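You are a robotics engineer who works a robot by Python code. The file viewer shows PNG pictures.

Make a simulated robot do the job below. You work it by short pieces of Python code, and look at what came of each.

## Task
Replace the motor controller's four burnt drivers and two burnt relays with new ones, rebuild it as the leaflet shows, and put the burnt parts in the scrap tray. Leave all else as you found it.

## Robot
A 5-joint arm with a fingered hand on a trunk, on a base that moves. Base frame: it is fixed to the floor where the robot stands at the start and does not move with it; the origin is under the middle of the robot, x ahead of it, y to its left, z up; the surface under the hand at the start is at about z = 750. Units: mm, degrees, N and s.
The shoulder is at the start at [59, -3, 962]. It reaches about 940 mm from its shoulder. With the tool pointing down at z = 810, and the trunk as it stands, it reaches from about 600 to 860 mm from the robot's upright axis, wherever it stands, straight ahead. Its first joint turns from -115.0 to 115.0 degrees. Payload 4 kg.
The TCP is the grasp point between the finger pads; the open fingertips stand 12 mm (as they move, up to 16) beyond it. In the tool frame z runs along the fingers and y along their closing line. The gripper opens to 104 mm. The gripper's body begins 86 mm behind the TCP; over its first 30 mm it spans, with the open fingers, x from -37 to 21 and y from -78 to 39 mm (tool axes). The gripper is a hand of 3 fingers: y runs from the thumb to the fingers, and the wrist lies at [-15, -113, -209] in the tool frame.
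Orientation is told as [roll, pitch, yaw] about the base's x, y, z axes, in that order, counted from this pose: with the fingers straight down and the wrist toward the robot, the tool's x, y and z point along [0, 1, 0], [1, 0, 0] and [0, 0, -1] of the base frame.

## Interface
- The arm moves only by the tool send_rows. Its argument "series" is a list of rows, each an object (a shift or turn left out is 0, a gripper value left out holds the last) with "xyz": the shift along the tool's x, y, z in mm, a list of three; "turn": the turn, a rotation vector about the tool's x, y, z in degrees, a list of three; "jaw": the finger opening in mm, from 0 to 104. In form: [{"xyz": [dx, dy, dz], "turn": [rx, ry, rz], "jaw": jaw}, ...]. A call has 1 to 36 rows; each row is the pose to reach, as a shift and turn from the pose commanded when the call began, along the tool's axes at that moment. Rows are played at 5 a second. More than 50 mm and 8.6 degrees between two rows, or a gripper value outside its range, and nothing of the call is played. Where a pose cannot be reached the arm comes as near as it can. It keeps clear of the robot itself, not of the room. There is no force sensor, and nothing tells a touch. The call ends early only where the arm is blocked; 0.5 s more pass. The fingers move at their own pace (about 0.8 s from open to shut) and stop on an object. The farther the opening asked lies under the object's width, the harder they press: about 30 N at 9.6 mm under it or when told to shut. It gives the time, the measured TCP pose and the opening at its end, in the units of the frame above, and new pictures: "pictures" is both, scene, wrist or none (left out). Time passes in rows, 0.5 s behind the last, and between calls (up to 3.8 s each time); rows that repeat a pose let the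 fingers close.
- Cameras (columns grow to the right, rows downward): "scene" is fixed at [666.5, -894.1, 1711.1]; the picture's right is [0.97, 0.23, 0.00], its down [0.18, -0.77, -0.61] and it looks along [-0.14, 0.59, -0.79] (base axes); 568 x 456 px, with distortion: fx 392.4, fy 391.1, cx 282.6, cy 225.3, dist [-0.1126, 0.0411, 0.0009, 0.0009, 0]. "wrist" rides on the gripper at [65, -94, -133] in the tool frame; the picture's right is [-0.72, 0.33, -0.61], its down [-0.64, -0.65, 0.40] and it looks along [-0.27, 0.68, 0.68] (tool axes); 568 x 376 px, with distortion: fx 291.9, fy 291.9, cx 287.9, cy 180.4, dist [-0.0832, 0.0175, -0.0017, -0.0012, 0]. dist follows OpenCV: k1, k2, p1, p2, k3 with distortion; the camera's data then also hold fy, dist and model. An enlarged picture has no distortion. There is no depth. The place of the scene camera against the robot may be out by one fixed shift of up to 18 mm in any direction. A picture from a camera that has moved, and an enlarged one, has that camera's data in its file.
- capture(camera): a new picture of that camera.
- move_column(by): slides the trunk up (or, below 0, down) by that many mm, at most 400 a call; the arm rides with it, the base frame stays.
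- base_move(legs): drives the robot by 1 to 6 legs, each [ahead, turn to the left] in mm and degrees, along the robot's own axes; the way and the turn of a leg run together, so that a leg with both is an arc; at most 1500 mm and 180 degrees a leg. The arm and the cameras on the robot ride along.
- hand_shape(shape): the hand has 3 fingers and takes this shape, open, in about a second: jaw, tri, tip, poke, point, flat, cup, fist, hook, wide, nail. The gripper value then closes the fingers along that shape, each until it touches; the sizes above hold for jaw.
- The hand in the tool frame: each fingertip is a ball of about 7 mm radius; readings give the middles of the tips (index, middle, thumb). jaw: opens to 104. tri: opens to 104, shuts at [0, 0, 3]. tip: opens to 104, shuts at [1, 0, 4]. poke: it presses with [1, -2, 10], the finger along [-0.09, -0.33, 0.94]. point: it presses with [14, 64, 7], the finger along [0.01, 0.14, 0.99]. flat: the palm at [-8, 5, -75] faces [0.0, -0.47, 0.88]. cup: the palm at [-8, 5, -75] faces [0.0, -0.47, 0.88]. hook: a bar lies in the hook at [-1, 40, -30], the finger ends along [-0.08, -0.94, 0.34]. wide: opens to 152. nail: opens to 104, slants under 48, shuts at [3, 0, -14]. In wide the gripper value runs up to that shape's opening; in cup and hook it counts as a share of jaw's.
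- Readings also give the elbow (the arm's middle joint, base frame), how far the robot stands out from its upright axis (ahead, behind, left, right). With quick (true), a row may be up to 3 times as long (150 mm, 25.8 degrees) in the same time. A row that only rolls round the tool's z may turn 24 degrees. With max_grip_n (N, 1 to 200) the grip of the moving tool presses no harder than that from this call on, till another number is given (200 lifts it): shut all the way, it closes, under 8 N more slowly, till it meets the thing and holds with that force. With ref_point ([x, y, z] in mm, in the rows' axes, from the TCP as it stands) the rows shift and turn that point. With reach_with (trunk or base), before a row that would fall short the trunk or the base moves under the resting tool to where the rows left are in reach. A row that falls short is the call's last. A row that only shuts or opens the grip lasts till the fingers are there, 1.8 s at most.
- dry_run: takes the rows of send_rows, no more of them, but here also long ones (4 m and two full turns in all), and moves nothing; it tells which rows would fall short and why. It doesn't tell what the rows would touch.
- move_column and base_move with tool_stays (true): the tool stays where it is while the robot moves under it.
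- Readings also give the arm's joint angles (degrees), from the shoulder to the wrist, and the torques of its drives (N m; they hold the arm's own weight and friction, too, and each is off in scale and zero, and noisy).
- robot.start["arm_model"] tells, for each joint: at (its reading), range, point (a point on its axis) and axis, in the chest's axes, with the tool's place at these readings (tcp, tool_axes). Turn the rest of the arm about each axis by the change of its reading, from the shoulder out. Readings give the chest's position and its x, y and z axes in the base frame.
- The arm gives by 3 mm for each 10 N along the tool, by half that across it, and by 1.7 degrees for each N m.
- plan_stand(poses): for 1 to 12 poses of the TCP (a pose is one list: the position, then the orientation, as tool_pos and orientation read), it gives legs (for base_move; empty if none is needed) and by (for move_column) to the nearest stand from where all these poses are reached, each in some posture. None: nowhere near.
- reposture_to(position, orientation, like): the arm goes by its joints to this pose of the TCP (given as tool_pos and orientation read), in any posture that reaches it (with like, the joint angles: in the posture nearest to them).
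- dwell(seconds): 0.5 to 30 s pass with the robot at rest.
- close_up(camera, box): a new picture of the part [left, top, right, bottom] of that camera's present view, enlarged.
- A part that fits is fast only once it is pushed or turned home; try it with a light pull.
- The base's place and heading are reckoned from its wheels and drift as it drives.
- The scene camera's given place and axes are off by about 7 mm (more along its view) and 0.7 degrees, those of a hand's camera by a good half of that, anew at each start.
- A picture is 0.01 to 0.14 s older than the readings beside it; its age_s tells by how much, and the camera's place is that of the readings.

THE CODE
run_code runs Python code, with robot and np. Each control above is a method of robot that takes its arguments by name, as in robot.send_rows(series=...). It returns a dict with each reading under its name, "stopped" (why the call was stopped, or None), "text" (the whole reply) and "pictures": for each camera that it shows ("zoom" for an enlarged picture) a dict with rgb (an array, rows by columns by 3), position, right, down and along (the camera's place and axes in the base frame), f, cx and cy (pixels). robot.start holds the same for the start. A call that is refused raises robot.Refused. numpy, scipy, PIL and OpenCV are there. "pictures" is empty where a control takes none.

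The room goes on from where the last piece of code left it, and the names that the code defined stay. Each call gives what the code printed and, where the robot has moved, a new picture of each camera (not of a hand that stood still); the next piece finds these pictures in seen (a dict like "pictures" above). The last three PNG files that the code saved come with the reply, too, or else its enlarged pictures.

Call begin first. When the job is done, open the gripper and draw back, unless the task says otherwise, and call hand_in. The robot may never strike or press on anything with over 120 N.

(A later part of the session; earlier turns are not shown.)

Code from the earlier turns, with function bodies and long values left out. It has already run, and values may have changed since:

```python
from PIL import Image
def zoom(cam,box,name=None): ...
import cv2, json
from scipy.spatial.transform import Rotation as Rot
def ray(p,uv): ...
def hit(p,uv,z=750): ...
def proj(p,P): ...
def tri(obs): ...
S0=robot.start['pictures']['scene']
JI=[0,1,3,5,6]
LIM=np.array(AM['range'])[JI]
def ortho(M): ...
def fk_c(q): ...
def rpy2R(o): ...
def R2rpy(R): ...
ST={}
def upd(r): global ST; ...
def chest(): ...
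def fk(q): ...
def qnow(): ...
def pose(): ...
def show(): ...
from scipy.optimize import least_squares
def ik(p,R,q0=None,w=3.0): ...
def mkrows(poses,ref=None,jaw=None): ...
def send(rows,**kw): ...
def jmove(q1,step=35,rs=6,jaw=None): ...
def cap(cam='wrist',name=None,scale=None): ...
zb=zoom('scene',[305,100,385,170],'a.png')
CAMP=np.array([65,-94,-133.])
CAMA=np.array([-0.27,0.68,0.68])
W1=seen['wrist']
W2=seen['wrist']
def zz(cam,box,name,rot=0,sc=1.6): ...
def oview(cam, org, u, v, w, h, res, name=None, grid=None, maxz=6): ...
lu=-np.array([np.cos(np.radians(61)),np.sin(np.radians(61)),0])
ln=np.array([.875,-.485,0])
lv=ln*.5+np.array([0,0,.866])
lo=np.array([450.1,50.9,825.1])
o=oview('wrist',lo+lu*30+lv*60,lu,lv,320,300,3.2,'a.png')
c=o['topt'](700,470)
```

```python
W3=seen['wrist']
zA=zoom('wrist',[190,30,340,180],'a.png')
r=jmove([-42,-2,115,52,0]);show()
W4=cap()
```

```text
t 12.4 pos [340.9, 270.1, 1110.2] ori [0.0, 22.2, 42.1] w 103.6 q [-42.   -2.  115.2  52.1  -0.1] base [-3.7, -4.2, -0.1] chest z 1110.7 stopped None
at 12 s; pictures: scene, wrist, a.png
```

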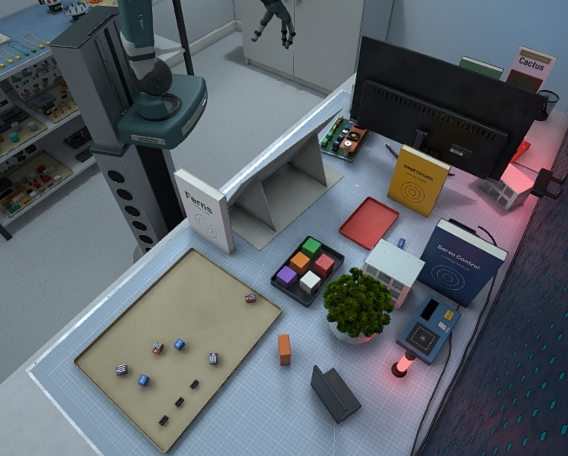

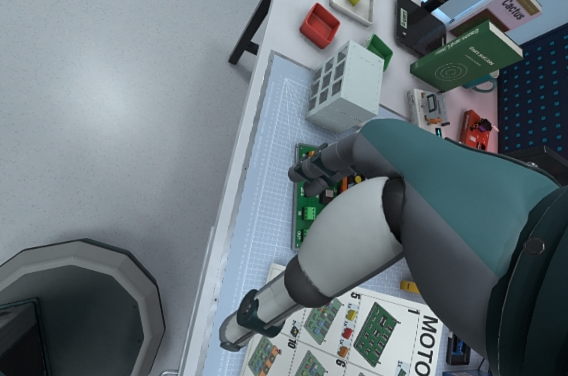

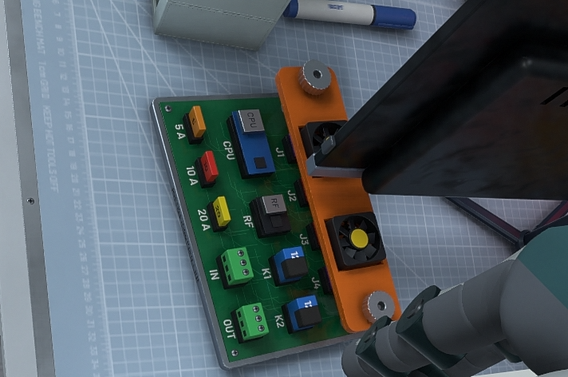

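```python
print('mon bottom corner',tri([(zA,(307,176)),(zb,(308,141))]))
print('nut R',tri([(zA,(381,304)),(zb,(299,282))]))
print('fan R',tri([(zA,(359,238)),(zb,(334,230))]))
print('board FL screw',tri([(zA,(167,107)),(zb,(249,119))]))
print('RF',tri([(zA,(274,205)),(zb,(281,205))]))
print('nutL',hit(zA,(317,74),805))
for z in (1000,1050,1100,1150,1200): print(z,hit(S0,(362,37),z),hit(S0,(548,95),z))
for z in (800,850,900): print(z,hit(S0,(349,119),z),hit(S0,(500,183),z))
r=jmove([-12,-5,118,45,0]);show()
W5=cap()
z=zoom('scene',[320,20,420,130],'a.png')
```

```text
mon bottom corner (array([631.3, 287.9, 819.2]), [6.91, 6.91])
nut R (array([642.1, 176.5, 810.6]), [6.19, 6.19])
fan R (array([655.6, 230.3, 805.8]), [6.29, 6.29])
board FL screw (array([589.7, 393.3, 750.1]), [7.32, 7.32])
RF (array([621.3, 286.2, 772.8]), [7.32, 7.32])
nutL [685.7 357.2 805. ]
1000 [ 627.7  589.1 1000. ] [1271.7  371.  1000. ]
1050 [ 630.5  484.8 1050. ] [1229.2  282.1 1050. ]
1100 [ 633.2  380.5 1100. ] [1186.6  193.1 1100. ]
1150 [ 635.9  276.2 1150. ] [1144.1  104.2 1150. ]
1200 [ 638.6  171.9 1200. ] [1101.5   15.2 1200. ]
800 [633.4 335.4 800. ] [1166.1  124.5  800. ]
850 [635.2 267.9 850. ] [1138.7   68.6  850. ]
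900 [637.  200.5 900. ] [1111.3   12.7  900. ]
t 14.9 pos [453.9, 94.3, 1117.3] ori [-0.1, 14.8, 11.8] w 103.6 q [-11.6  -4.9 118.   44.7  -0.3] base [-3.7, -4.2, -0.1] chest z 1110.7 stopped None
at 15 s; pictures: scene, wrist, a.png
```

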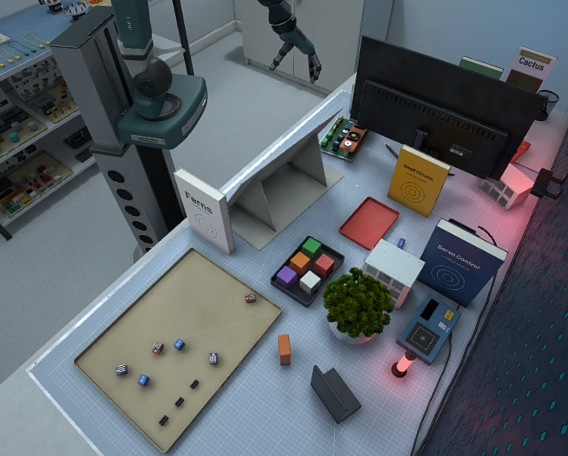

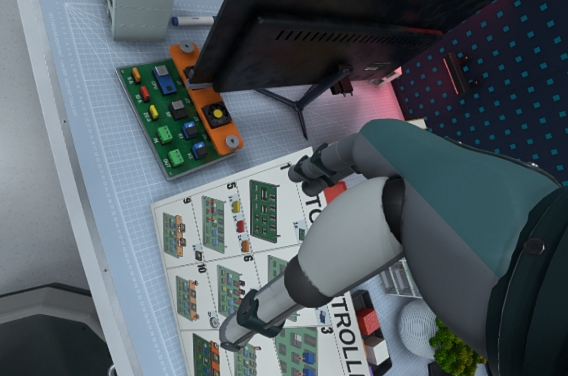

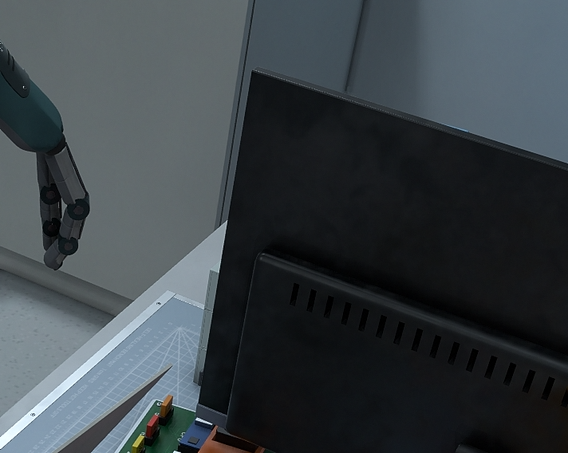

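```python
import time
TH=np.radians(-22.7);TX=np.array([np.cos(TH),np.sin(TH),0]);TY=np.array([-np.sin(TH),np.cos(TH),0])
def toT(P): P=np.array(P,float);return np.array([P@TX,P@TY,P[2]])
def frT(x,y,z=750): return TX*x+TY*y+np.array([0,0,z])
o=oview('wrist',frT(480,480,750),-TY,TX,460,460,2,'a.png',grid=50)
o=oview('scene',frT(520,-410,752),-TY,TX,520,420,2,'b.png',grid=50)
```

```text
at 15 s; pictures: a.png, b.png
```

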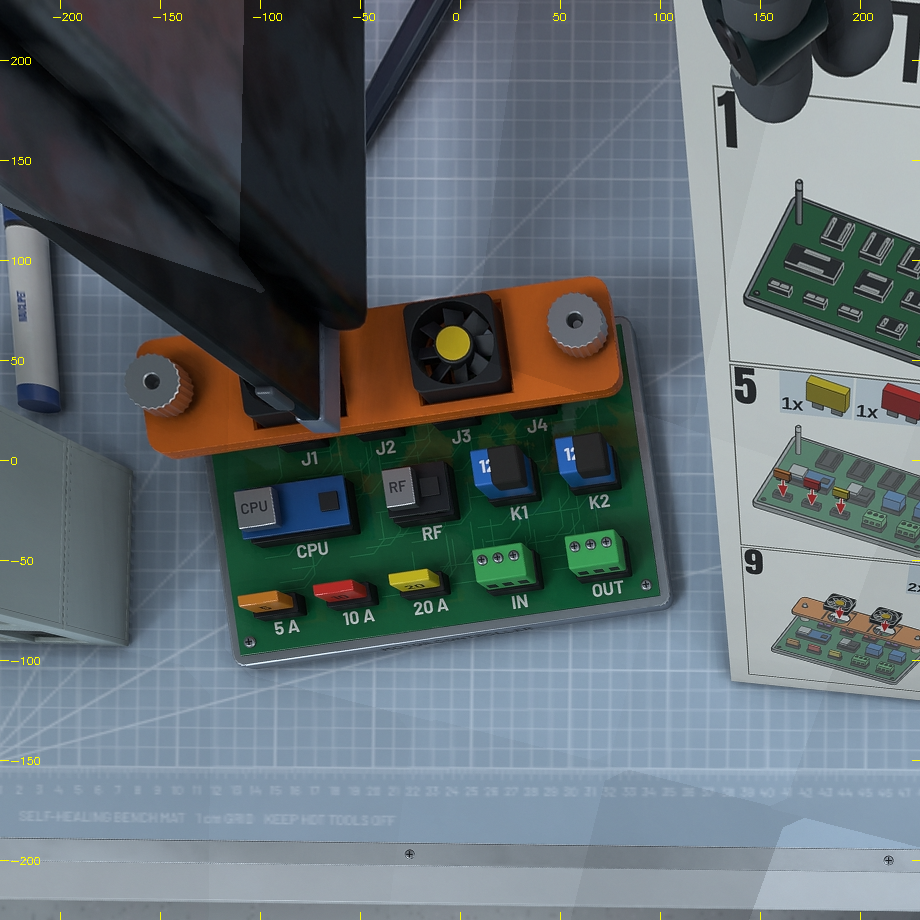

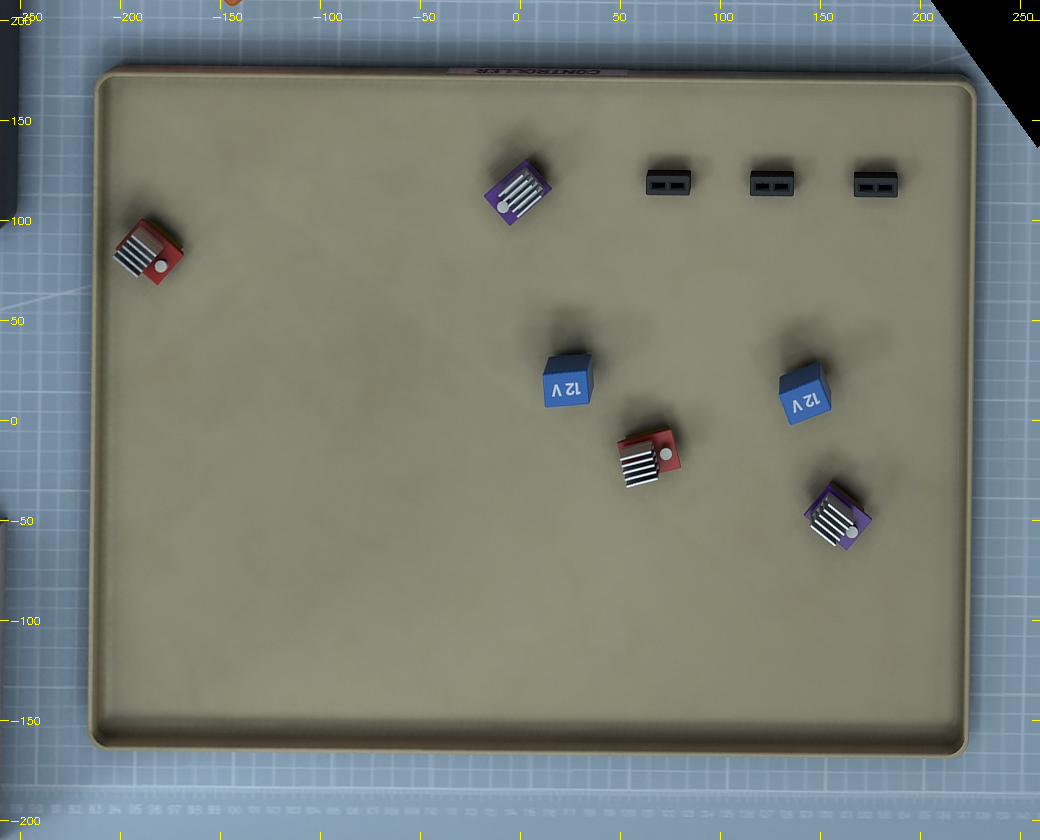

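```python
import pickle
cal=[]
lc=lo+lu*90+lv*70
qs=[[8,-14,128,48,0],[20,-10,122,55,-35],[5,-10,122,55,35],[25,-8,118,62,30],[-5,-12,120,50,-60],[15,-16,112,72,0],[30,-14,122,50,-70],[10,-5,118,60,70]]
for q in qs:
    p,R=fk(np.array(q,float));c=p+R@CAMP;a=R@CAMA
    tips=[p+R@np.array(t) for t in ST['fingertips']]
    d=lc-c
    print(q,p,'mintip z %.0f'%min(t[2] for t in tips),'cam',c,'off-axis %.0f'%np.degrees(np.arccos(d@a/np.linalg.norm(d)/np.linalg.norm(a))))
```

```text
[8, -14, 128, 48, 0] [ 391.5  -34.6 1104.2] mintip z 1081 cam [ 355.4   36.1 1260.6] off-axis 13
[20, -10, 122, 55, -35] [ 374.1 -125.9 1115.5] mintip z 1087 cam [ 328.4  -49.6 1266.6] off-axis 20
[5, -10, 122, 55, 35] [ 415.5   -1.6 1119.4] mintip z 1088 cam [ 423.6   48.3 1287.3] off-axis 8
[25, -8, 118, 62, 30] [ 386.5 -121.5 1129.6] mintip z 1096 cam [ 421.7  -78.6 1295.9] off-axis 24
[-5, -12, 120, 50, -60] [ 435.1    6.4 1146.7] mintip z 1119 cam [ 321.5   33.4 1277.4] off-axis 26
[15, -16, 112, 72, 0] [ 366.7  -69.8 1209.8] mintip z 1181 cam [ 355.5    0.5 1370.1] off-axis 16
[30, -14, 122, 50, -70] [ 363.7 -210.9 1146.9] mintip z 1116 cam [ 276.7 -129.6 1275.6] off-axis 31
[10, -5, 118, 60, 70] [ 440.5  -31.4 1114.6] mintip z 1077 cam [ 485.4  -21.5 1283.8] off-axis 8
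at 15 s; pictures: none, as the robot has not moved
```

```python
qs[-1]=[10,-8,118,60,65]
for q in qs:
    jmove(q);upd(robot.dwell(seconds=0.5))
    o=oview('wrist',lc,lu,lv,440,320,2)
    ot=oview('wrist',frT(480,480,762),-TY,TX,300,300,2)
    cal.append(dict(o=o,ot=ot,pose=pose(),q=qnow()))
sift=cv2.SIFT_create(3000)
for c in cal:
    for k in ('o','ot'):
        g=cv2.cvtColor(c[k]['img'],cv2.COLOR_RGB2GRAY);c[k+'k']=sift.detectAndCompute(g,None)
b=cal[0]['o']['base'];p,R=cal[0]['pose']
print(R.T@(b['position']-p),[np.round(R.T@b[k],4).tolist() for k in('right','down','along')])
print([len(c['ok'][0]) for c in cal])
```

```text
[  64.4  -94.7 -131.9] [[-0.7193, 0.3251, -0.614], [-0.6406, -0.6524, 0.405], [-0.2688, 0.6847, 0.6775]]
[2128, 2500, 2150, 3000, 2164, 2620, 1428, 2944]
at 41 s; pictures: scene, wrist, 225_zoom.png, 226_zoom.png, 227_zoom.png
```

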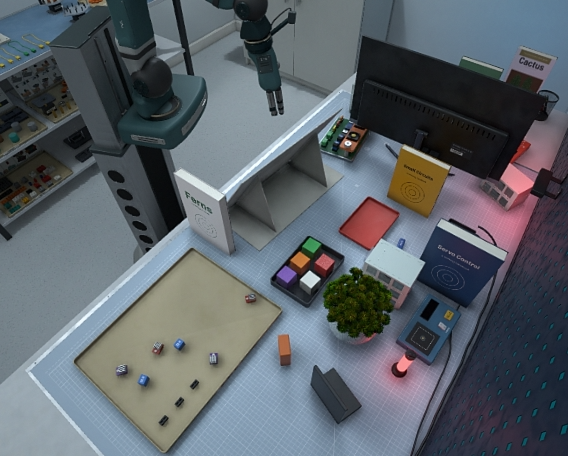

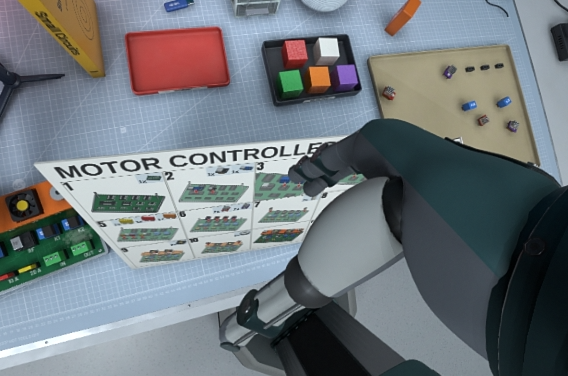

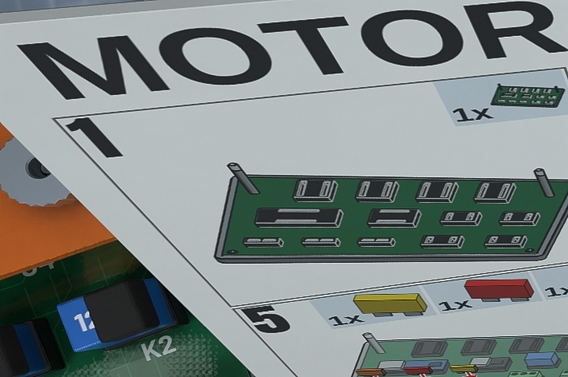

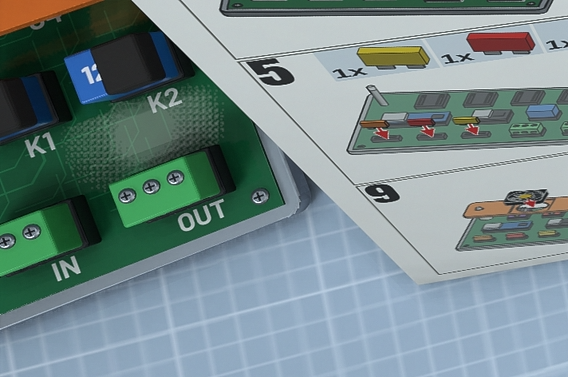

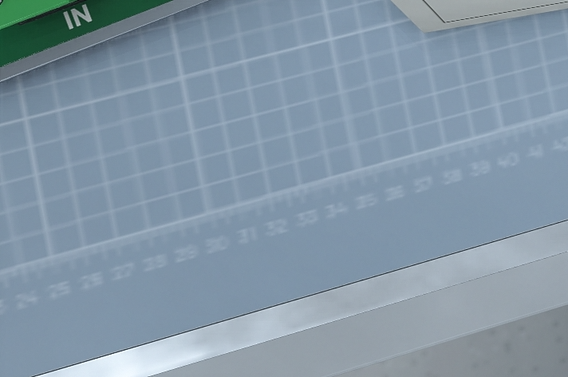

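```python
def camR(b): return ortho(np.stack([b['right'],b['down'],b['along']],1))
for c in cal:
    b=c['o']['base'];p,R=c['pose'];pf,Rf=fk(c['q'])
    print(R.T@(b['position']-p),np.round(np.degrees(Rot.from_matrix(R.T@camR(b)).as_rotvec()),2).tolist(),' fk:',Rf.T@(b['position']-pf),np.round(np.degrees(Rot.from_matrix(Rf.T@camR(b)).as_rotvec()),2).tolist())
bf=cv2.BFMatcher()
def matches(k):
    out=[]
    for i in range(len(cal)):
        for j in range(i+1,len(cal)):
            k1,d1=cal[i][k+'k'];k2,d2=cal[j][k+'k']
            if d1 is None or d2 is None or len(k1)<5 or len(k2)<5:continue
            m=[a for a,b in bf.knnMatch(d1,d2,k=2) if a.distance<.7*b.distance]
            A=np.array([k1[a.queryIdx].pt for a in m]).reshape(-1,2);B=np.array([k2[a.trainIdx].pt for a in m]).reshape(-1,2)
            g=np.linalg.norm(A-B,axis=1)<40;A=A[g];B=B[g]
            if len(A)<15:continue
            H,inl=cv2.findHomography(A,B,cv2.RANSAC,1.0);inl=inl.ravel()>0
            if inl.sum()<15:continue
            A=A[inl];B=B[inl];s=np.random.RandomState(0).permutation(len(A))[:60]
            out.append((k,i,j,np.array([cal[i][k]['topt'](*a) for a in A[s]]),np.array([cal[j][k]['topt'](*a) for a in B[s]])))
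    return out
MM=matches('o')+matches('ot');print([(m[0],m[1],m[2],len(m[3])) for m in MM])
CB=[(np.array(c['o']['base']['position']),camR(c['o']['base'])) for c in cal]
def resid(x,per=False):
    dR=Rot.from_rotvec(np.radians(x[3:6])).as_matrix();res=[]
    nn=np.cross(lu,lv);n1=nn+x[6]/100*lu+x[7]/100*lv;pl={'o':(n1,n1@lc+x[8]),'ot':(np.array([0,0,1.]),762+x[9])}
    def h(i,P,k):
        c,C=CB[i];d=(P-c)@C;c2=c+C@x[:3];C2=C@dR
        if per:
            e=x[10+6*i:16+6*i];c2=c2+e[:3];C2=Rot.from_rotvec(np.radians(e[3:])).as_matrix()@C2
        d=d@C2.T;n,dd=pl[k];return c2+d*((dd-n@c2)/(d@n))[:,None]
    for k,i,j,A,B in MM: res.append((h(i,A,k)-h(j,B,k)).ravel()*(1 if k=='o' else .5))
    if per: res.append((x[10:].reshape(-1,6)/np.array([.3,.3,.3,.05,.05,.05])).ravel()*1.0)
    return np.concatenate(res)
s=least_squares(resid,np.zeros(10),loss='soft_l1');print(np.round(s.x,2).tolist(),np.std(resid(np.zeros(10))),np.std(resid(s.x)))
s2=least_squares(lambda x:resid(x,True),np.r_[s.x,np.zeros(48)],loss='soft_l1');print(np.round(s2.x[:10],2).tolist(),np.std(resid(s2.x,True)));print(np.round(s2.x[10:].reshape(-1,6),2).tolist())
```

```text
[  64.4  -94.7 -131.9] [-38.9, 48.02, 134.37]  fk: [  64.9  -96.1 -132.7] [-38.92, 48.13, 134.25]
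[  64.9  -96.9 -132.7] [-38.8, 47.92, 134.38]  fk: [  65.4  -97.8 -133. ] [-38.76, 47.89, 134.4]
[  64.8  -93.5 -133.3] [-38.61, 47.8, 134.53]  fk: [  63.6  -95.1 -132.7] [-38.81, 47.7, 134.41]
[  64.6  -94.8 -133. ] [-38.92, 47.84, 134.37]  fk: [  64.4  -95.9 -132.9] [-38.98, 47.91, 134.36]
[  67.2  -96.2 -132.3] [-38.94, 48.04, 134.39]  fk: [  67.7  -96.  -133.7] [-38.93, 48.01, 134.38]
[  64.5  -93.9 -134. ] [-38.91, 47.91, 134.45]  fk: [  65.   -95.6 -134. ] [-38.91, 47.9, 134.46]
[  65.6  -93.9 -132.9] [-38.82, 47.88, 134.3]  fk: [  65.6  -95.1 -133.5] [-38.78, 47.89, 134.31]
[  61.8  -94.2 -134.2] [-38.91, 47.96, 134.52]  fk: [  62.1  -95.1 -134.4] [-38.85, 48.01, 134.52]
[('o', 0, 1, 60), ('o', 0, 2, 60), ('o', 0, 3, 60), ('o', 0, 4, 60), ('o', 0, 5, 60), ('o', 0, 6, 60), ('o', 0, 7, 60), ('o', 1, 2, 60), ('o', 1, 3, 60), ('o', 1, 4, 60), ('o', 1, 5, 60), ('o', 1, 6, 60), ('o', 1, 7, 60), ('o', 2, 3, 60), ('o', 2, 4, 60), ('o', 2, 5, 60), ('o', 2, 6, 60), ('o', 2, 7, 60), ('o', 3, 4, 60), ('o', 3, 5, 60), ('o', 3, 6, 60), ('o', 3, 7, 60), ('o', 4, 5, 60), ('o', 4, 6, 60), ('o', 4, 7, 60), ('o', 5, 6, 60), ('o', 5, 7, 60), ('o', 6, 7, 60), ('ot', 0, 2, 59), ('ot', 0, 4, 60), ('ot', 0, 5, 60), ('ot', 0, 7, 37), ('ot', 2, 4, 59), ('ot', 2, 5, 60), ('ot', 2, 7, 41), ('ot', 4, 5, 60), ('ot', 4, 7, 37), ('ot', 5, 7, 38)]
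[6.07, -1.29, -14.56, -0.1, -0.09, -0.16, 1.48, 0.01, 6.91, 12.6] 2.314631210539658 0.6019286529103413
[3.65, -0.29, -13.48, 0.05, 0.14, -0.17, 1.13, -0.14, 5.05, 10.46] 0.21453772610918193
[[-0.04, -0.08, 1.12, 0.03, 0.05, -0.02], [0.8, 0.24, -0.81, -0.02, -0.03, 0.01], [-0.2, 0.06, 0.48, -0.06, -0.02, -0.04], [-0.08, -1.06, -0.01, 0.01, 0.01, -0.03], [0.08, -0.06, 0.19, -0.01, 0.07, 0.02], [-0.7, 0.03, -0.52, 0.02, 0.01, 0.03], [-0.08, 0.04, -0.06, 0.01, -0.04, -0.01], [0.65, 0.12, -0.1, -0.01, -0.0, 0.09]]
at 41 s; pictures: none, as the robot has not moved
```

```python
def tiny(): Image.new('RGB',(8,8)).save('t.png')
RCN=Rot.from_rotvec(np.radians([-38.87,47.92,134.41])).as_matrix()
def toolcam(z,dp=np.zeros(3),dR=np.eye(3)):
    C=RCN@dR;d=dict(z);d.update(position=CAMP+dp,right=C[:,0],down=C[:,1],along=C[:,2]);return d
def drawballs(z,dp=np.zeros(3),dR=np.eye(3),r=7):
    t=toolcam(z,dp,dR);im=z['rgb'].copy()
    for c in ST['fingertips']:
        c=np.array(c);d=c-t['position'];L=np.linalg.norm(d);d/=L;a=np.cross(d,[1,0,0]);a/=np.linalg.norm(a);b=np.cross(d,a)
        pts=proj(t,[c+r*(np.cos(k)*a+np.sin(k)*b) for k in np.linspace(0,6.28,40)])
        for q in pts: cv2.circle(im,(int(round(q[0])),int(round(q[1]))),1,(255,255,0),-1)
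    return im
print(ST['fingertips'])
z1=zoom('wrist',[265,140,360,203]);z2=zoom('wrist',[200,300,295,363])
Image.fromarray(np.hstack([drawballs(z1),drawballs(z2)[:z1['rgb'].shape[0]]])).save('a.png')
```

```text
[[5.6, 58.4, 2.8], [-10.9, 58.6, 4.3], [1.1, -59.5, 1.7]]
at 41 s; pictures: a.png
```

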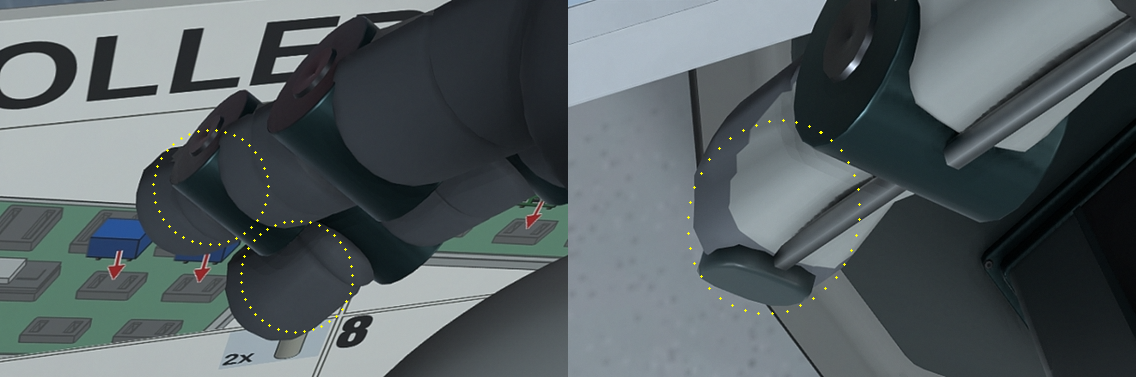

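```python
def wrap(a): return (a+180)%360-180
def bpose(): return np.array(ST['robot x, y, heading'])
def bmove(legs,**kw):
    r=upd(robot.base_move(legs=[[float(a),float(b)] for a,b in legs],**kw))
    if r['stopped']: print('!!',r['stopped'],r['text'][:500])
    return r
def plan_base(x,y,h,force=None):
    b=bpose();d=np.array([x,y])-b[:2];L=np.linalg.norm(d);a=np.degrees(np.arctan2(d[1],d[0]))
    opts=[[[0,wrap(a-b[2])],[L,0],[0,wrap(h-a)]],[[0,wrap(a+180-b[2])],[-L,0],[0,wrap(h-a-180)]]]
    if force is not None:return opts[force]
    return min(opts,key=lambda l:abs(l[0][1])+abs(l[2][1]))
jmove([0,-14,125,55,0]);show()
B0=frT(-190,340)
legs=plan_base(B0[0],B0[1],-14.7,force=1);print(legs)
bmove(legs);show();print(ST['stands out'])
```

```text
t 43.8 pos [379.2, 11.9, 1120.7] ori [0.0, 22.7, -0.1] w 103.6 q [  0.1 -14.3 125.3  54.8   0. ] base [-3.7, -4.2, -0.1] chest z 1110.7 stopped None
[[0, np.float64(-84.00737141531584)], [np.float64(-393.26308735469837), 0], [0, np.float64(69.40737141531588)]]
t 52.9 pos [316.2, 319.9, 1121.0] ori [-0.1, 22.9, -12.3] w 103.6 q [  0.1 -14.2 125.1  54.8  -0.3] base [-59.0, 383.2, -12.6] chest z 1112.3 stopped None
[467.0, 286.0, 326.0, 326.0]
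at 53 s; pictures: scene, wrist
```

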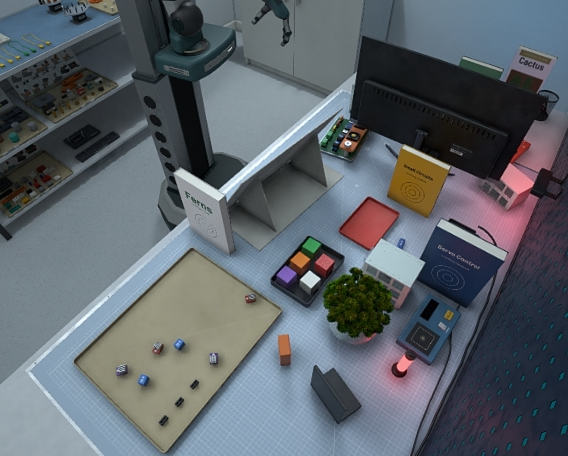

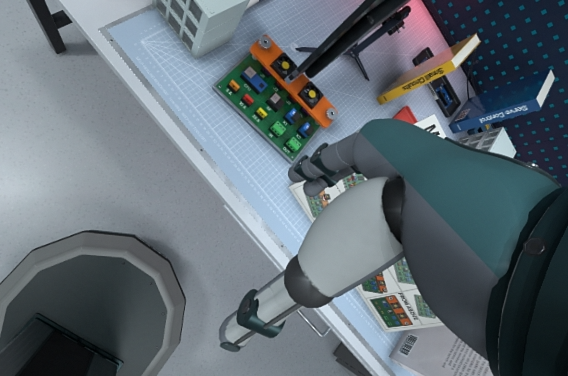

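```python
def ikp(p,pitch=0,roll=0,q0=None):
    q0=qnow() if q0 is None else q0
    def mk(x): return np.array([x[0],x[1],x[2],143.0+pitch-x[1]-x[2],roll])
    s=least_squares(lambda x:fk(mk(x))[0]-p,q0[:3]);q=mk(s.x)
    ok=np.linalg.norm(s.fun)<.1 and (q>LIM[:,0]).all() and (q<LIM[:,1]).all()
    return q,ok
def pr():
    q=qnow();return q[1]+q[2]+q[3]-143,q[4]
def lmove(p1,pitch=None,roll=None,step=30,rs=5,jaw=None,**kw):
    p1=np.array(p1,float);r=None
    a0,b0=pr()
    if pitch is None:pitch=0
    if roll is None:roll=0
    for it in range(5):
        p0,Rm=pose();a0,b0=pr()
        qe,ok=ikp(p1,pitch,roll)
        if not ok: raise Exception('no ik %s'%qe)
        n=int(max(1,np.ceil(np.linalg.norm(p1-p0)/step),np.ceil((abs(pitch-a0)+abs(roll-b0)+abs(qe[0]-qnow()[0]))/rs)))
        ps=[];q=qnow()
        for k in range(1,min(n,34)+1):
            t=k/n;q,ok=ikp(p0+(p1-p0)*t,a0+(pitch-a0)*t,b0+(roll-b0)*t,q)
            if not ok: raise Exception('no ik on way %s'%q)
            ps.append(fk(q))
        r=send(mkrows(ps,jaw=jaw),**kw)
        if n<=34 or r['stopped']:break
    return r
def col(by,**kw):
    r=upd(robot.move_column(by=float(by),**kw))
    if r['stopped']:print('!!',r['stopped'],r['text'][:300])
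    return r
o=oview('wrist',frT(480,480,762),-TY,TX,300,300,3,'a.png',grid=50)
for z in (1000,900,830,780):
  for x in (200,300,400,500):
    print(z,x,ikp(frT(x,450,z)),ikp(frT(x,450,z),-30))
```

```text
1000 200 (array([ -4.4,  -8.4, 147.6,   3.7,   0. ]), np.False_) (array([ -4.4,  -3. , 166.2, -50.2,   0. ]), np.False_)
1000 300 (array([ -1.3,   6.7, 130.8,   5.6,   0. ]), np.True_) (array([ -1.3,   9.2, 149.6, -45.7,   0. ]), np.False_)
1000 400 (array([  0.8,  20.2, 111.6,  11.2,   0. ]), np.True_) (array([  0.8,  19.9, 131.7, -38.6,   0. ]), np.True_)
1000 500 (array([ 2.2, 34.4, 88.6, 20. ,  0. ]), np.True_) (array([  2.2,  30.9, 111.8, -29.8,   0. ]), np.True_)
900 200 (array([ -4.4,  11.9, 150.9, -19.7,   0. ]), np.False_) (array([ -4.4,  33.1, 162.4, -82.5,   0. ]), np.False_)
900 300 (array([ -1.3,  21.5, 133.3, -11.8,   0. ]), np.True_) (array([ -1.3,  32.4, 147. , -66.4,   0. ]), np.True_)
900 400 (array([  0.8,  31.8, 113.8,  -2.6,   0. ]), np.True_) (array([  0.8,  37. , 129.6, -53.7,   0. ]), np.True_)
900 500 (array([ 2.2, 43.7, 90.9,  8.4,  0. ]), np.True_) (array([  2.2,  44.5, 110. , -41.5,   0. ]), np.True_)
830 200 (array([ -4.4,  28.7, 149. , -34.7,   0. ]), np.False_) (array([ -4.4,  53.6, 155.1, -95.7,   0. ]), np.False_)
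830 300 (array([ -1.3,  33.8, 131.9, -22.7,   0. ]), np.True_) (array([ -1.3,  48.3, 141.5, -76.8,   0. ]), np.True_)
830 400 (array([  0.8,  41.5, 112.5, -11. ,   0. ]), np.True_) (array([  0.8,  49.5, 125.2, -61.7,   0. ]), np.True_)
830 500 (array([ 2.2, 51.8, 89.6,  1.6,  0. ]), np.True_) (array([  2.2,  54.9, 106. , -47.8,   0. ]), np.True_)
780 200 (array([ -4.4,  40.6, 145.7, -43.3,   0. ]), np.True_) (array([  -4.4,   65.3,  148.4, -100.8,    0. ]), np.False_)
780 300 (array([ -1.3,  42.9, 129.2, -29.1,   0. ]), np.True_) (array([ -1.3,  58.7, 136.2, -81.9,   0. ]), np.True_)
780 400 (array([  0.8,  48.9, 110.2, -16.1,   0. ]), np.True_) (array([  0.8,  58.4, 120.6, -66. ,   0. ]), np.True_)
780 500 (array([ 2.2, 58.1, 87.2, -2.4,  0. ]), np.True_) (array([  2.2,  62.6, 101.7, -51.2,   0. ]), np.True_)
at 53 s; pictures: a.png
```

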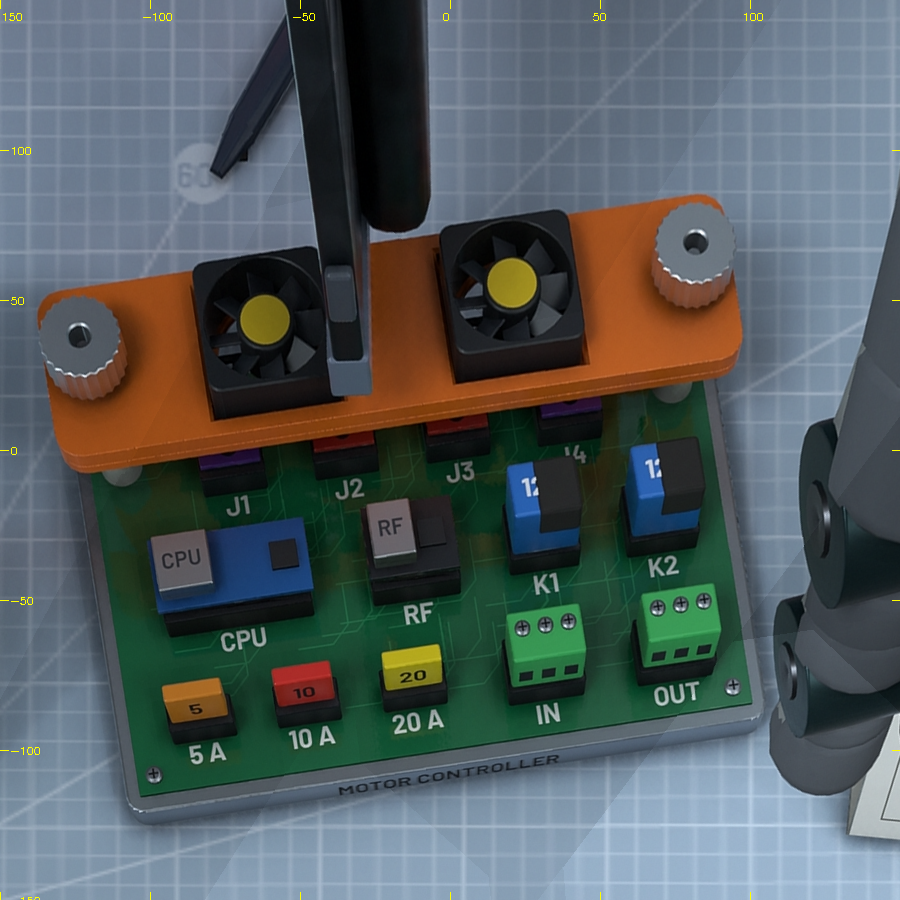

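```python
oA=o
lmove(frT(310,440,1000),0,0,jaw=20);show()
lmove(frT(320,440,820),-15,0);show()
WL=cap()
print(proj(WL,[frT(500,515,810)]))
```

```text
t 54.7 pos [455.4, 285.3, 1000.0] ori [0.0, -0.1, -12.8] w 22.2 q [  0.2   7.6 129.3   6.1   0. ] base [-59.0, 383.2, -12.7] chest z 1112.3 stopped None
t 56.7 pos [465.0, 283.0, 821.1] ori [-0.2, -15.2, -13.0] w 19.3 q [  0.5  40.8 135.4 -48.3  -0.1] base [-59.0, 383.2, -12.7] chest z 1112.3 stopped None
[[275.9 100.9]]
at 57 s; pictures: scene, wrist
```

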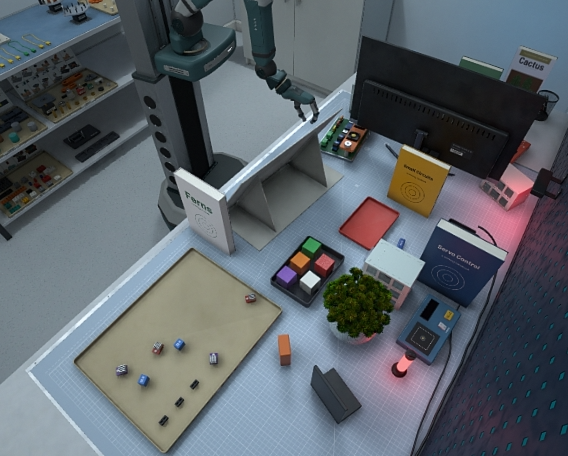

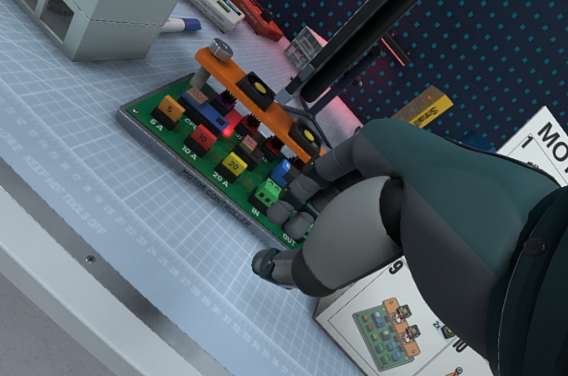

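```python
BH=np.radians(-14.7);BX=np.array([np.cos(BH),np.sin(BH),0]);BY=np.array([-np.sin(BH),np.cos(BH),0]);UZ=np.array([0,0,1.])
oB=oview('wrist',frT(490,510,790),-BY,UZ,240,170,5,'a.png',grid=10)
def tri2(obs):
    A=np.zeros((3,3));b=np.zeros(3);rs=[]
    for o,uv in obs:
        c=o['campos'];d=o['topt'](*uv)-c;d/=np.linalg.norm(d);M=np.eye(3)-np.outer(d,d);A+=M;b+=M@c;rs.append((c,M))
    X=np.linalg.solve(A,b);return X,[round(float(np.linalg.norm(M@(X-c))),2) for c,M in rs]
print(toT(oB['campos']),toT(oA['campos']))
```

```text
[184.1 482.5 923.8] [ 120.8  472.6 1279.5]
at 57 s; pictures: a.png
```

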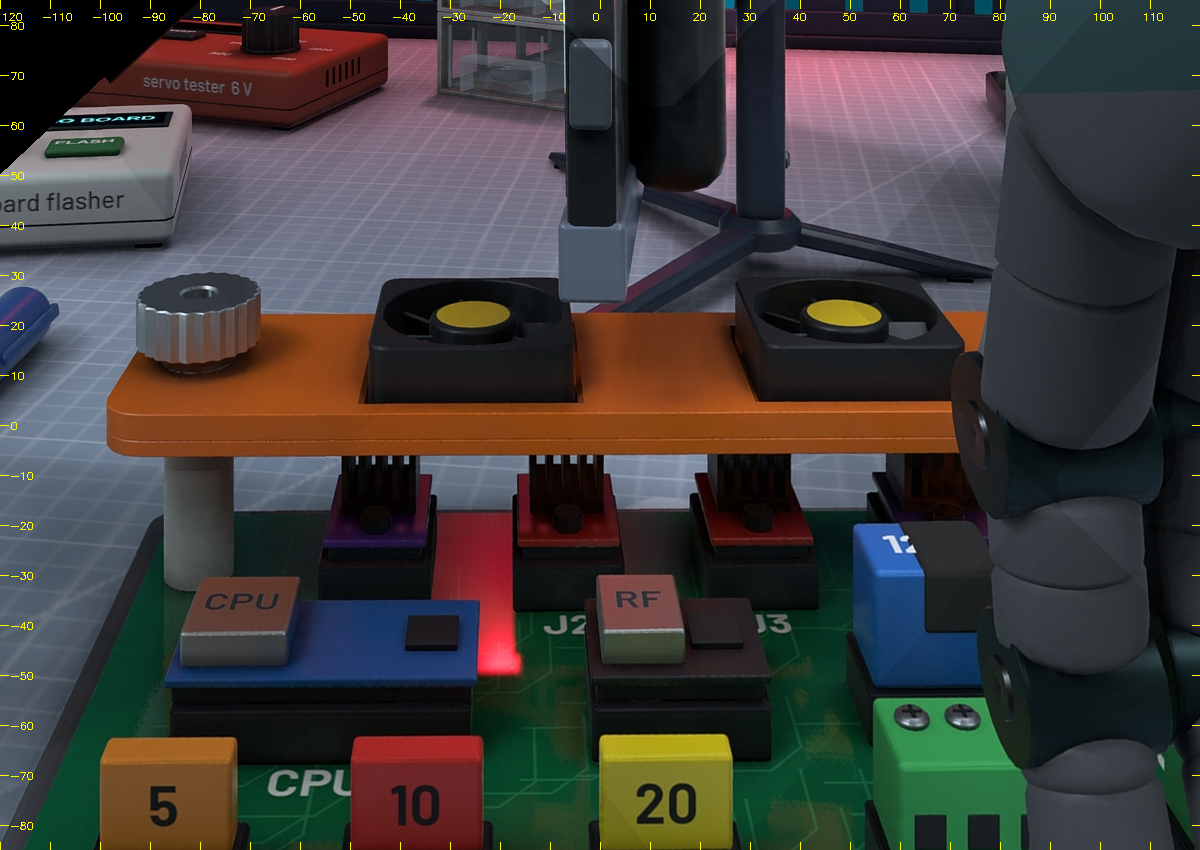

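```python
for n,a,b in [('mon bottom L',(332,394),(560,301)),('mon bottom R',(370,393),(627,301)),('nutL',(80,336),(199,292)),('fanL',(265,319),(473,314)),('fanR',(511,283),(843,313)),('bridge front top @fanL corner',(212,419),(362,404)),('CPU txt',(181,557),(242,602)),('RF',(390,527),(638,599)),('5',(196,709),(163,805)),('20',(412,676),(666,803)),('IN screw1',(522,627),(911,716)),('K1 top FL',(506,489),(857,571))]:
    X,e=tri2([(oA,a),(oB,b)]);print(n,toT(X),e)
```

```text
mon bottom L [449.8 513.2 828.7] [0.06, 0.06]
mon bottom R [449.7 501.8 829.3] [0.25, 0.25]
nutL [475.3 588.6 817.7] [0.54, 0.54]
fanL [483.7 534.6 813.1] [0.06, 0.06]
fanR [494.7 461.4 813. ] [0.56, 0.56]
bridge front top @fanL corner [460.2 551.7 804.1] [0.43, 0.43]
CPU txt [431.9 565.3 782. ] [0.48, 0.48]
RF [440.8 498.9 782.7] [0.19, 0.19]
5 [383.8 560.6 780.9] [0.59, 0.59]
20 [394.2 492.  780.8] [0.25, 0.25]
IN screw1 [405.7 457.5 788.4] [0.87, 0.87]
K1 top FL [452.1 462.  784.2] [0.37, 0.37]
at 57 s; pictures: none, as the robot has not moved
```

```python
def shape(s):
    r=upd(robot.hand_shape(shape=s));return r
def grip(j,n=2,**kw):
    return send([{'jaw':float(j)}]*n,**kw)
lmove(frT(300,440,1060),0,0);show()
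ims=[]
def sideview():
    p,R=pose();return oview('scene',p+R@np.array([0,-20,-50.]),R[:,1],-R[:,2],160,160,2.6,grid=20)
def sv():
    p,R=pose();oview('scene',p+R@np.array([0,0,-40.]),R[:,1],-R[:,2],160,140,2.6,'t2.png',grid=20);return np.array(Image.open('t2.png'))
for s,j in (('jaw',20),('tip',20),('nail',24),('tri',20),('poke',None),('jaw',60)):
    shape(s)
    if j: grip(j,3)
    print(s,j,ST['gripper_width'],ST['fingertips']);ims.append(sv())
import os;os.remove('t2.png')
Image.fromarray(np.vstack([np.hstack(ims[:3]),np.hstack(ims[3:])])).save('a.png')
```

```text
t 59.1 pos [446.7, 288.5, 1059.7] ori [-0.1, 0.0, -12.7] w 19.3 q [  0.2  -0.3 127.1  16.2  -0.2] base [-59.0, 383.2, -12.7] chest z 1112.3 stopped None
jaw 20 18.7 [[5.8, 16.5, 3.7], [-10.8, 16.3, 4.2], [0.0, -17.2, 2.7]]
tip 20 20.3 [[0.4, 16.9, 3.9], [-9.1, -3.9, -47.0], [0.1, -17.6, 3.5]]
nail 24 24.8 [[3.2, 19.0, -13.7], [-9.1, -3.9, -47.0], [2.4, -20.1, -14.8]]
tri 20 19.3 [[9.1, 16.5, 3.5], [-9.2, 17.2, 3.9], [-0.2, -16.5, 3.1]]
poke None 0.1 [[1.6, 3.4, 4.0], [-8.4, -3.3, -42.1], [10.8, 2.4, -39.4]]
jaw 60 60.9 [[5.7, 37.1, 3.7], [-11.3, 36.7, 3.9], [0.8, -38.2, 2.9]]
at 76 s; pictures: scene, wrist, a.png
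```

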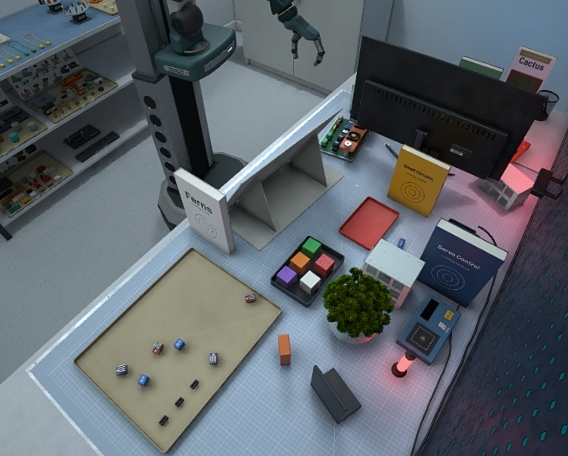

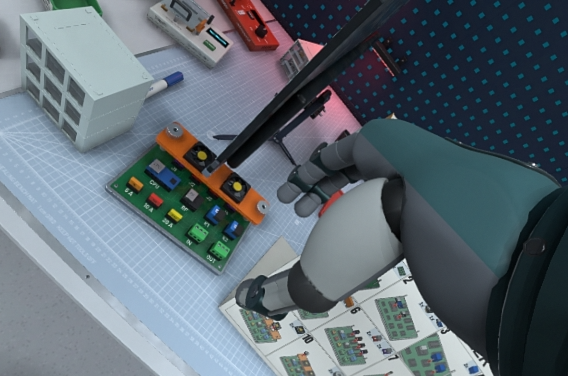

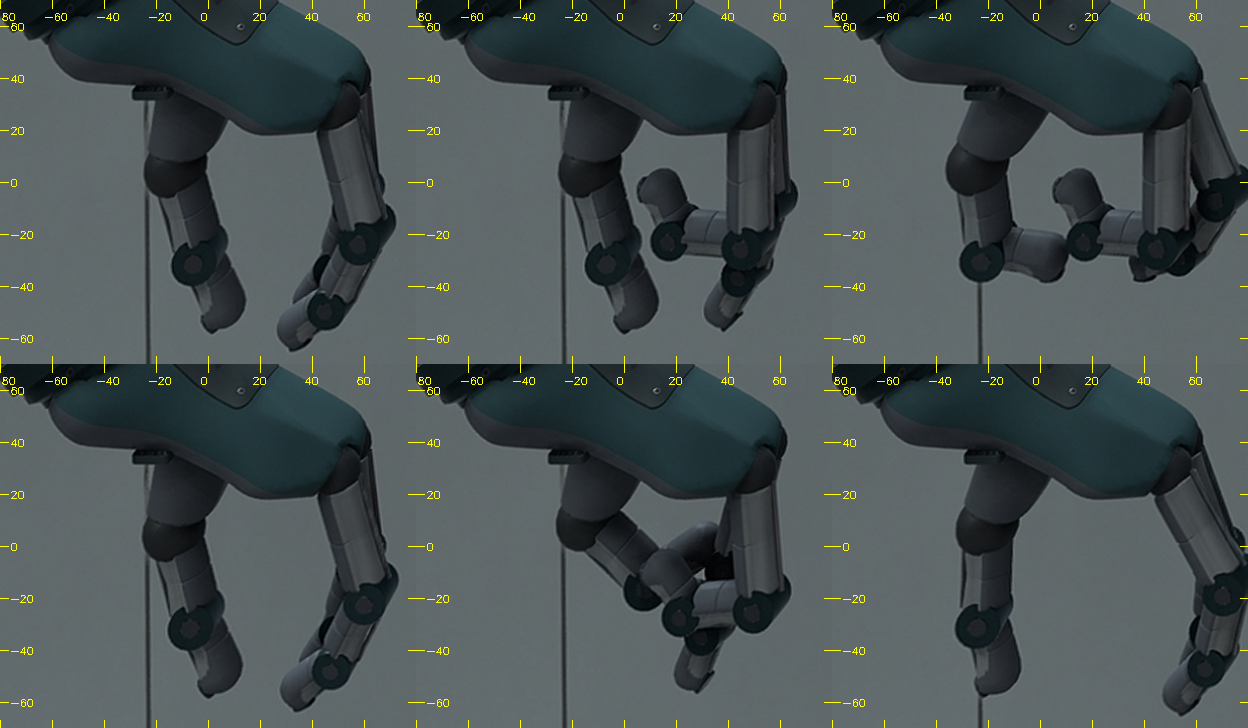

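```python
oC=oview('wrist',frT(490,480,804),-TY,TX,280,140,4,'a.png',grid=10)
oD=oview('wrist',frT(380,500,750),-TY,TX,420,320,2.5,'b.png',grid=20)
```

```text
at 76 s; pictures: a.png, b.png
```

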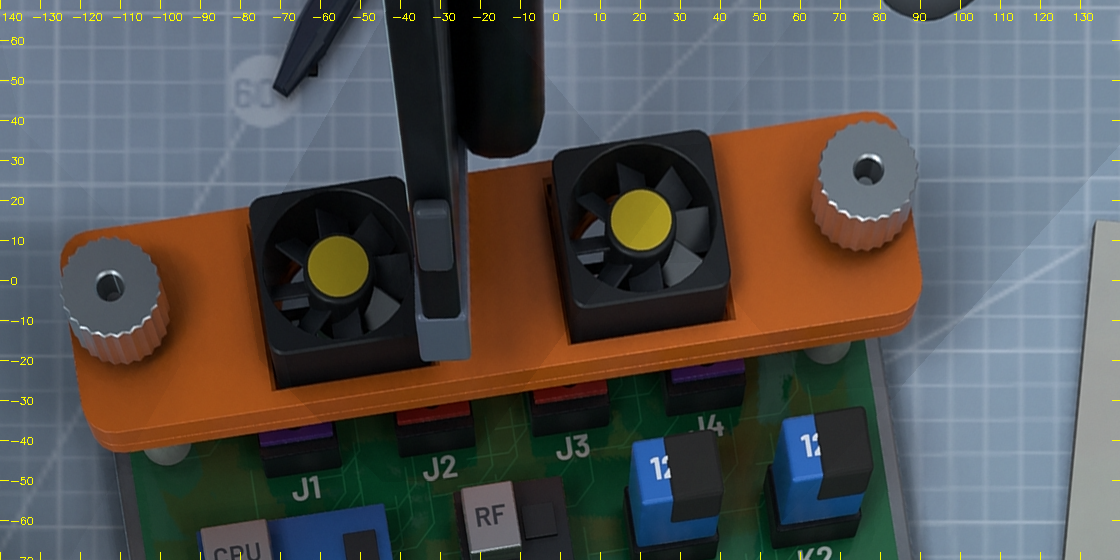

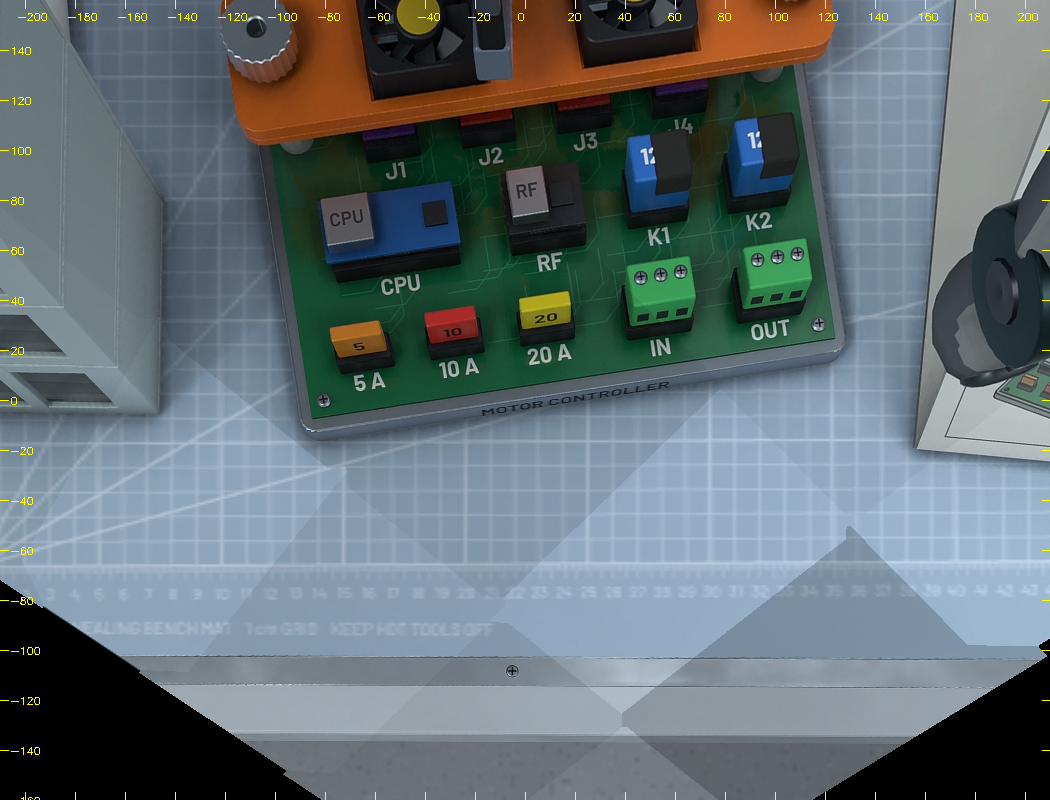

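```python
grip(72)
lmove(frT(400,415,900));lmove(frT(504,414,870));show()
lmove(frT(504,414,830),step=15);show()
o=oview('wrist',frT(500,420,804),-TY,TX,140,140,4,'a.png',grid=10)
print([toT(pose()[0]+pose()[1]@np.array(t)) for t in ST['fingertips']])
```

```text
t 79.9 pos [624.8, 188.2, 869.3] ori [0.0, 0.2, -18.0] w 73.7 q [ 5.4 46.8 90.7  5.6  0.1] base [-59.0, 383.2, -12.7] chest z 1112.3 stopped None
t 80.8 pos [624.6, 188.0, 830.0] ori [0.2, -0.4, -18.0] w 73.7 q [ 5.3 51.5 90.1  1.   0.3] base [-59.0, 383.2, -12.7] chest z 1112.3 stopped None
[array([545.7, 424.2, 826.5]), array([547.7, 407.6, 827.2]), array([459.1, 410.3, 826.9])]
at 81 s; pictures: scene, wrist, a.png
```

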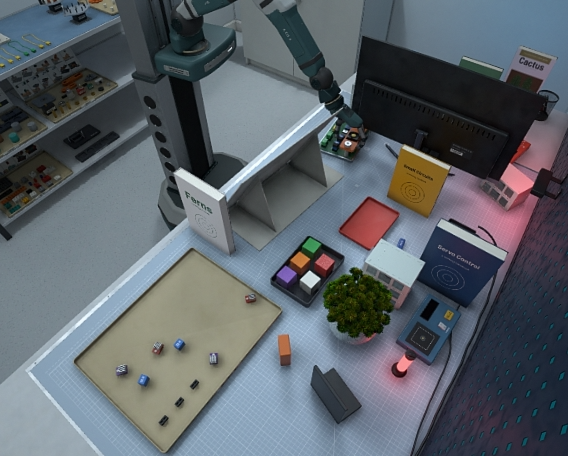

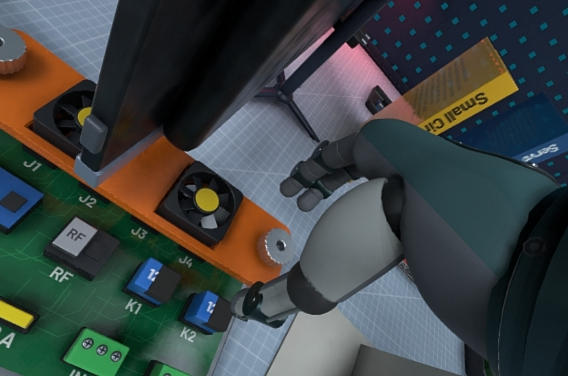

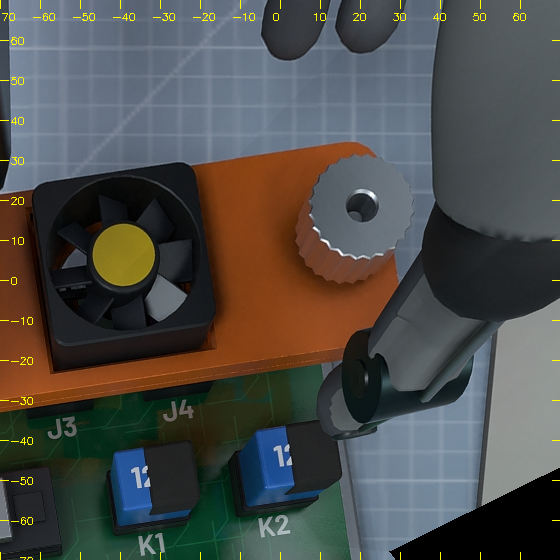

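```python
def rel(d,n=None,step=10,dpitch=0,droll=0,jaw=None,hold=0,**kw):
    d=np.array(d,float);q0=qnow();pf,Rf=fk(q0);a0,b0=pr()
    n=n or int(max(1,np.ceil(np.linalg.norm(d)/step),np.ceil((abs(dpitch)+abs(droll))/5)));ps=[];q=q0
    for k in range(1,n+1):
        q,ok=ikp(pf+d*k/n,a0+dpitch*k/n,b0+droll*k/n,q)
        if not ok: raise Exception('no ik %s'%q)
        ps.append(fk(q))
    return send(mkrows(ps+[ps[-1]]*hold,ref=(pf,Rf),jaw=jaw),**kw)
def st(tag=''):
    print(tag,'T',toT(ST['tool_pos']),'ori',ST['orientation'],'w',ST['gripper_width'],'tq',np.round(np.array(ST['joint torques'])[JI],2).tolist())
lmove(frT(506.5,414,803.5),step=8);st()
grip(40,5,max_grip_n=20);st();print(ST['fingertips'])
w0=cap();zs0=zoom('scene',[310,110,380,170])
for k in range(2):
    rel(-TX*2,hold=1);st()
w1=cap();zs1=zoom('scene',[310,110,380,170])
Image.fromarray(np.hstack([zs0['rgb'],zs1['rgb']])).save('a.png')
```

```text
T [507.  414.9 804.1] ori [-0.1, -0.1, -17.9] w 73.5 tq [0.58, -19.48, -4.88, -0.58, 0.02]
 T [508.5 415.4 817.5] ori [0.1, -1.1, -18.0] w 31.4 tq [0.17, -4.19, 4.32, 2.21, -0.36]
[[6.5, 21.1, 3.5], [-10.5, 22.4, 3.7], [1.1, -17.4, 1.4]]
 T [506.1 413.8 816.5] ori [-0.1, -0.6, -17.8] w 40.7 tq [0.63, -6.05, 2.78, 1.61, -0.2]
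 T [504.5 414.4 817. ] ori [0.0, -0.8, -18.0] w 39.9 tq [0.96, -5.47, 3.38, 1.87, -0.2]
at 85 s; pictures: scene, wrist, a.png
```

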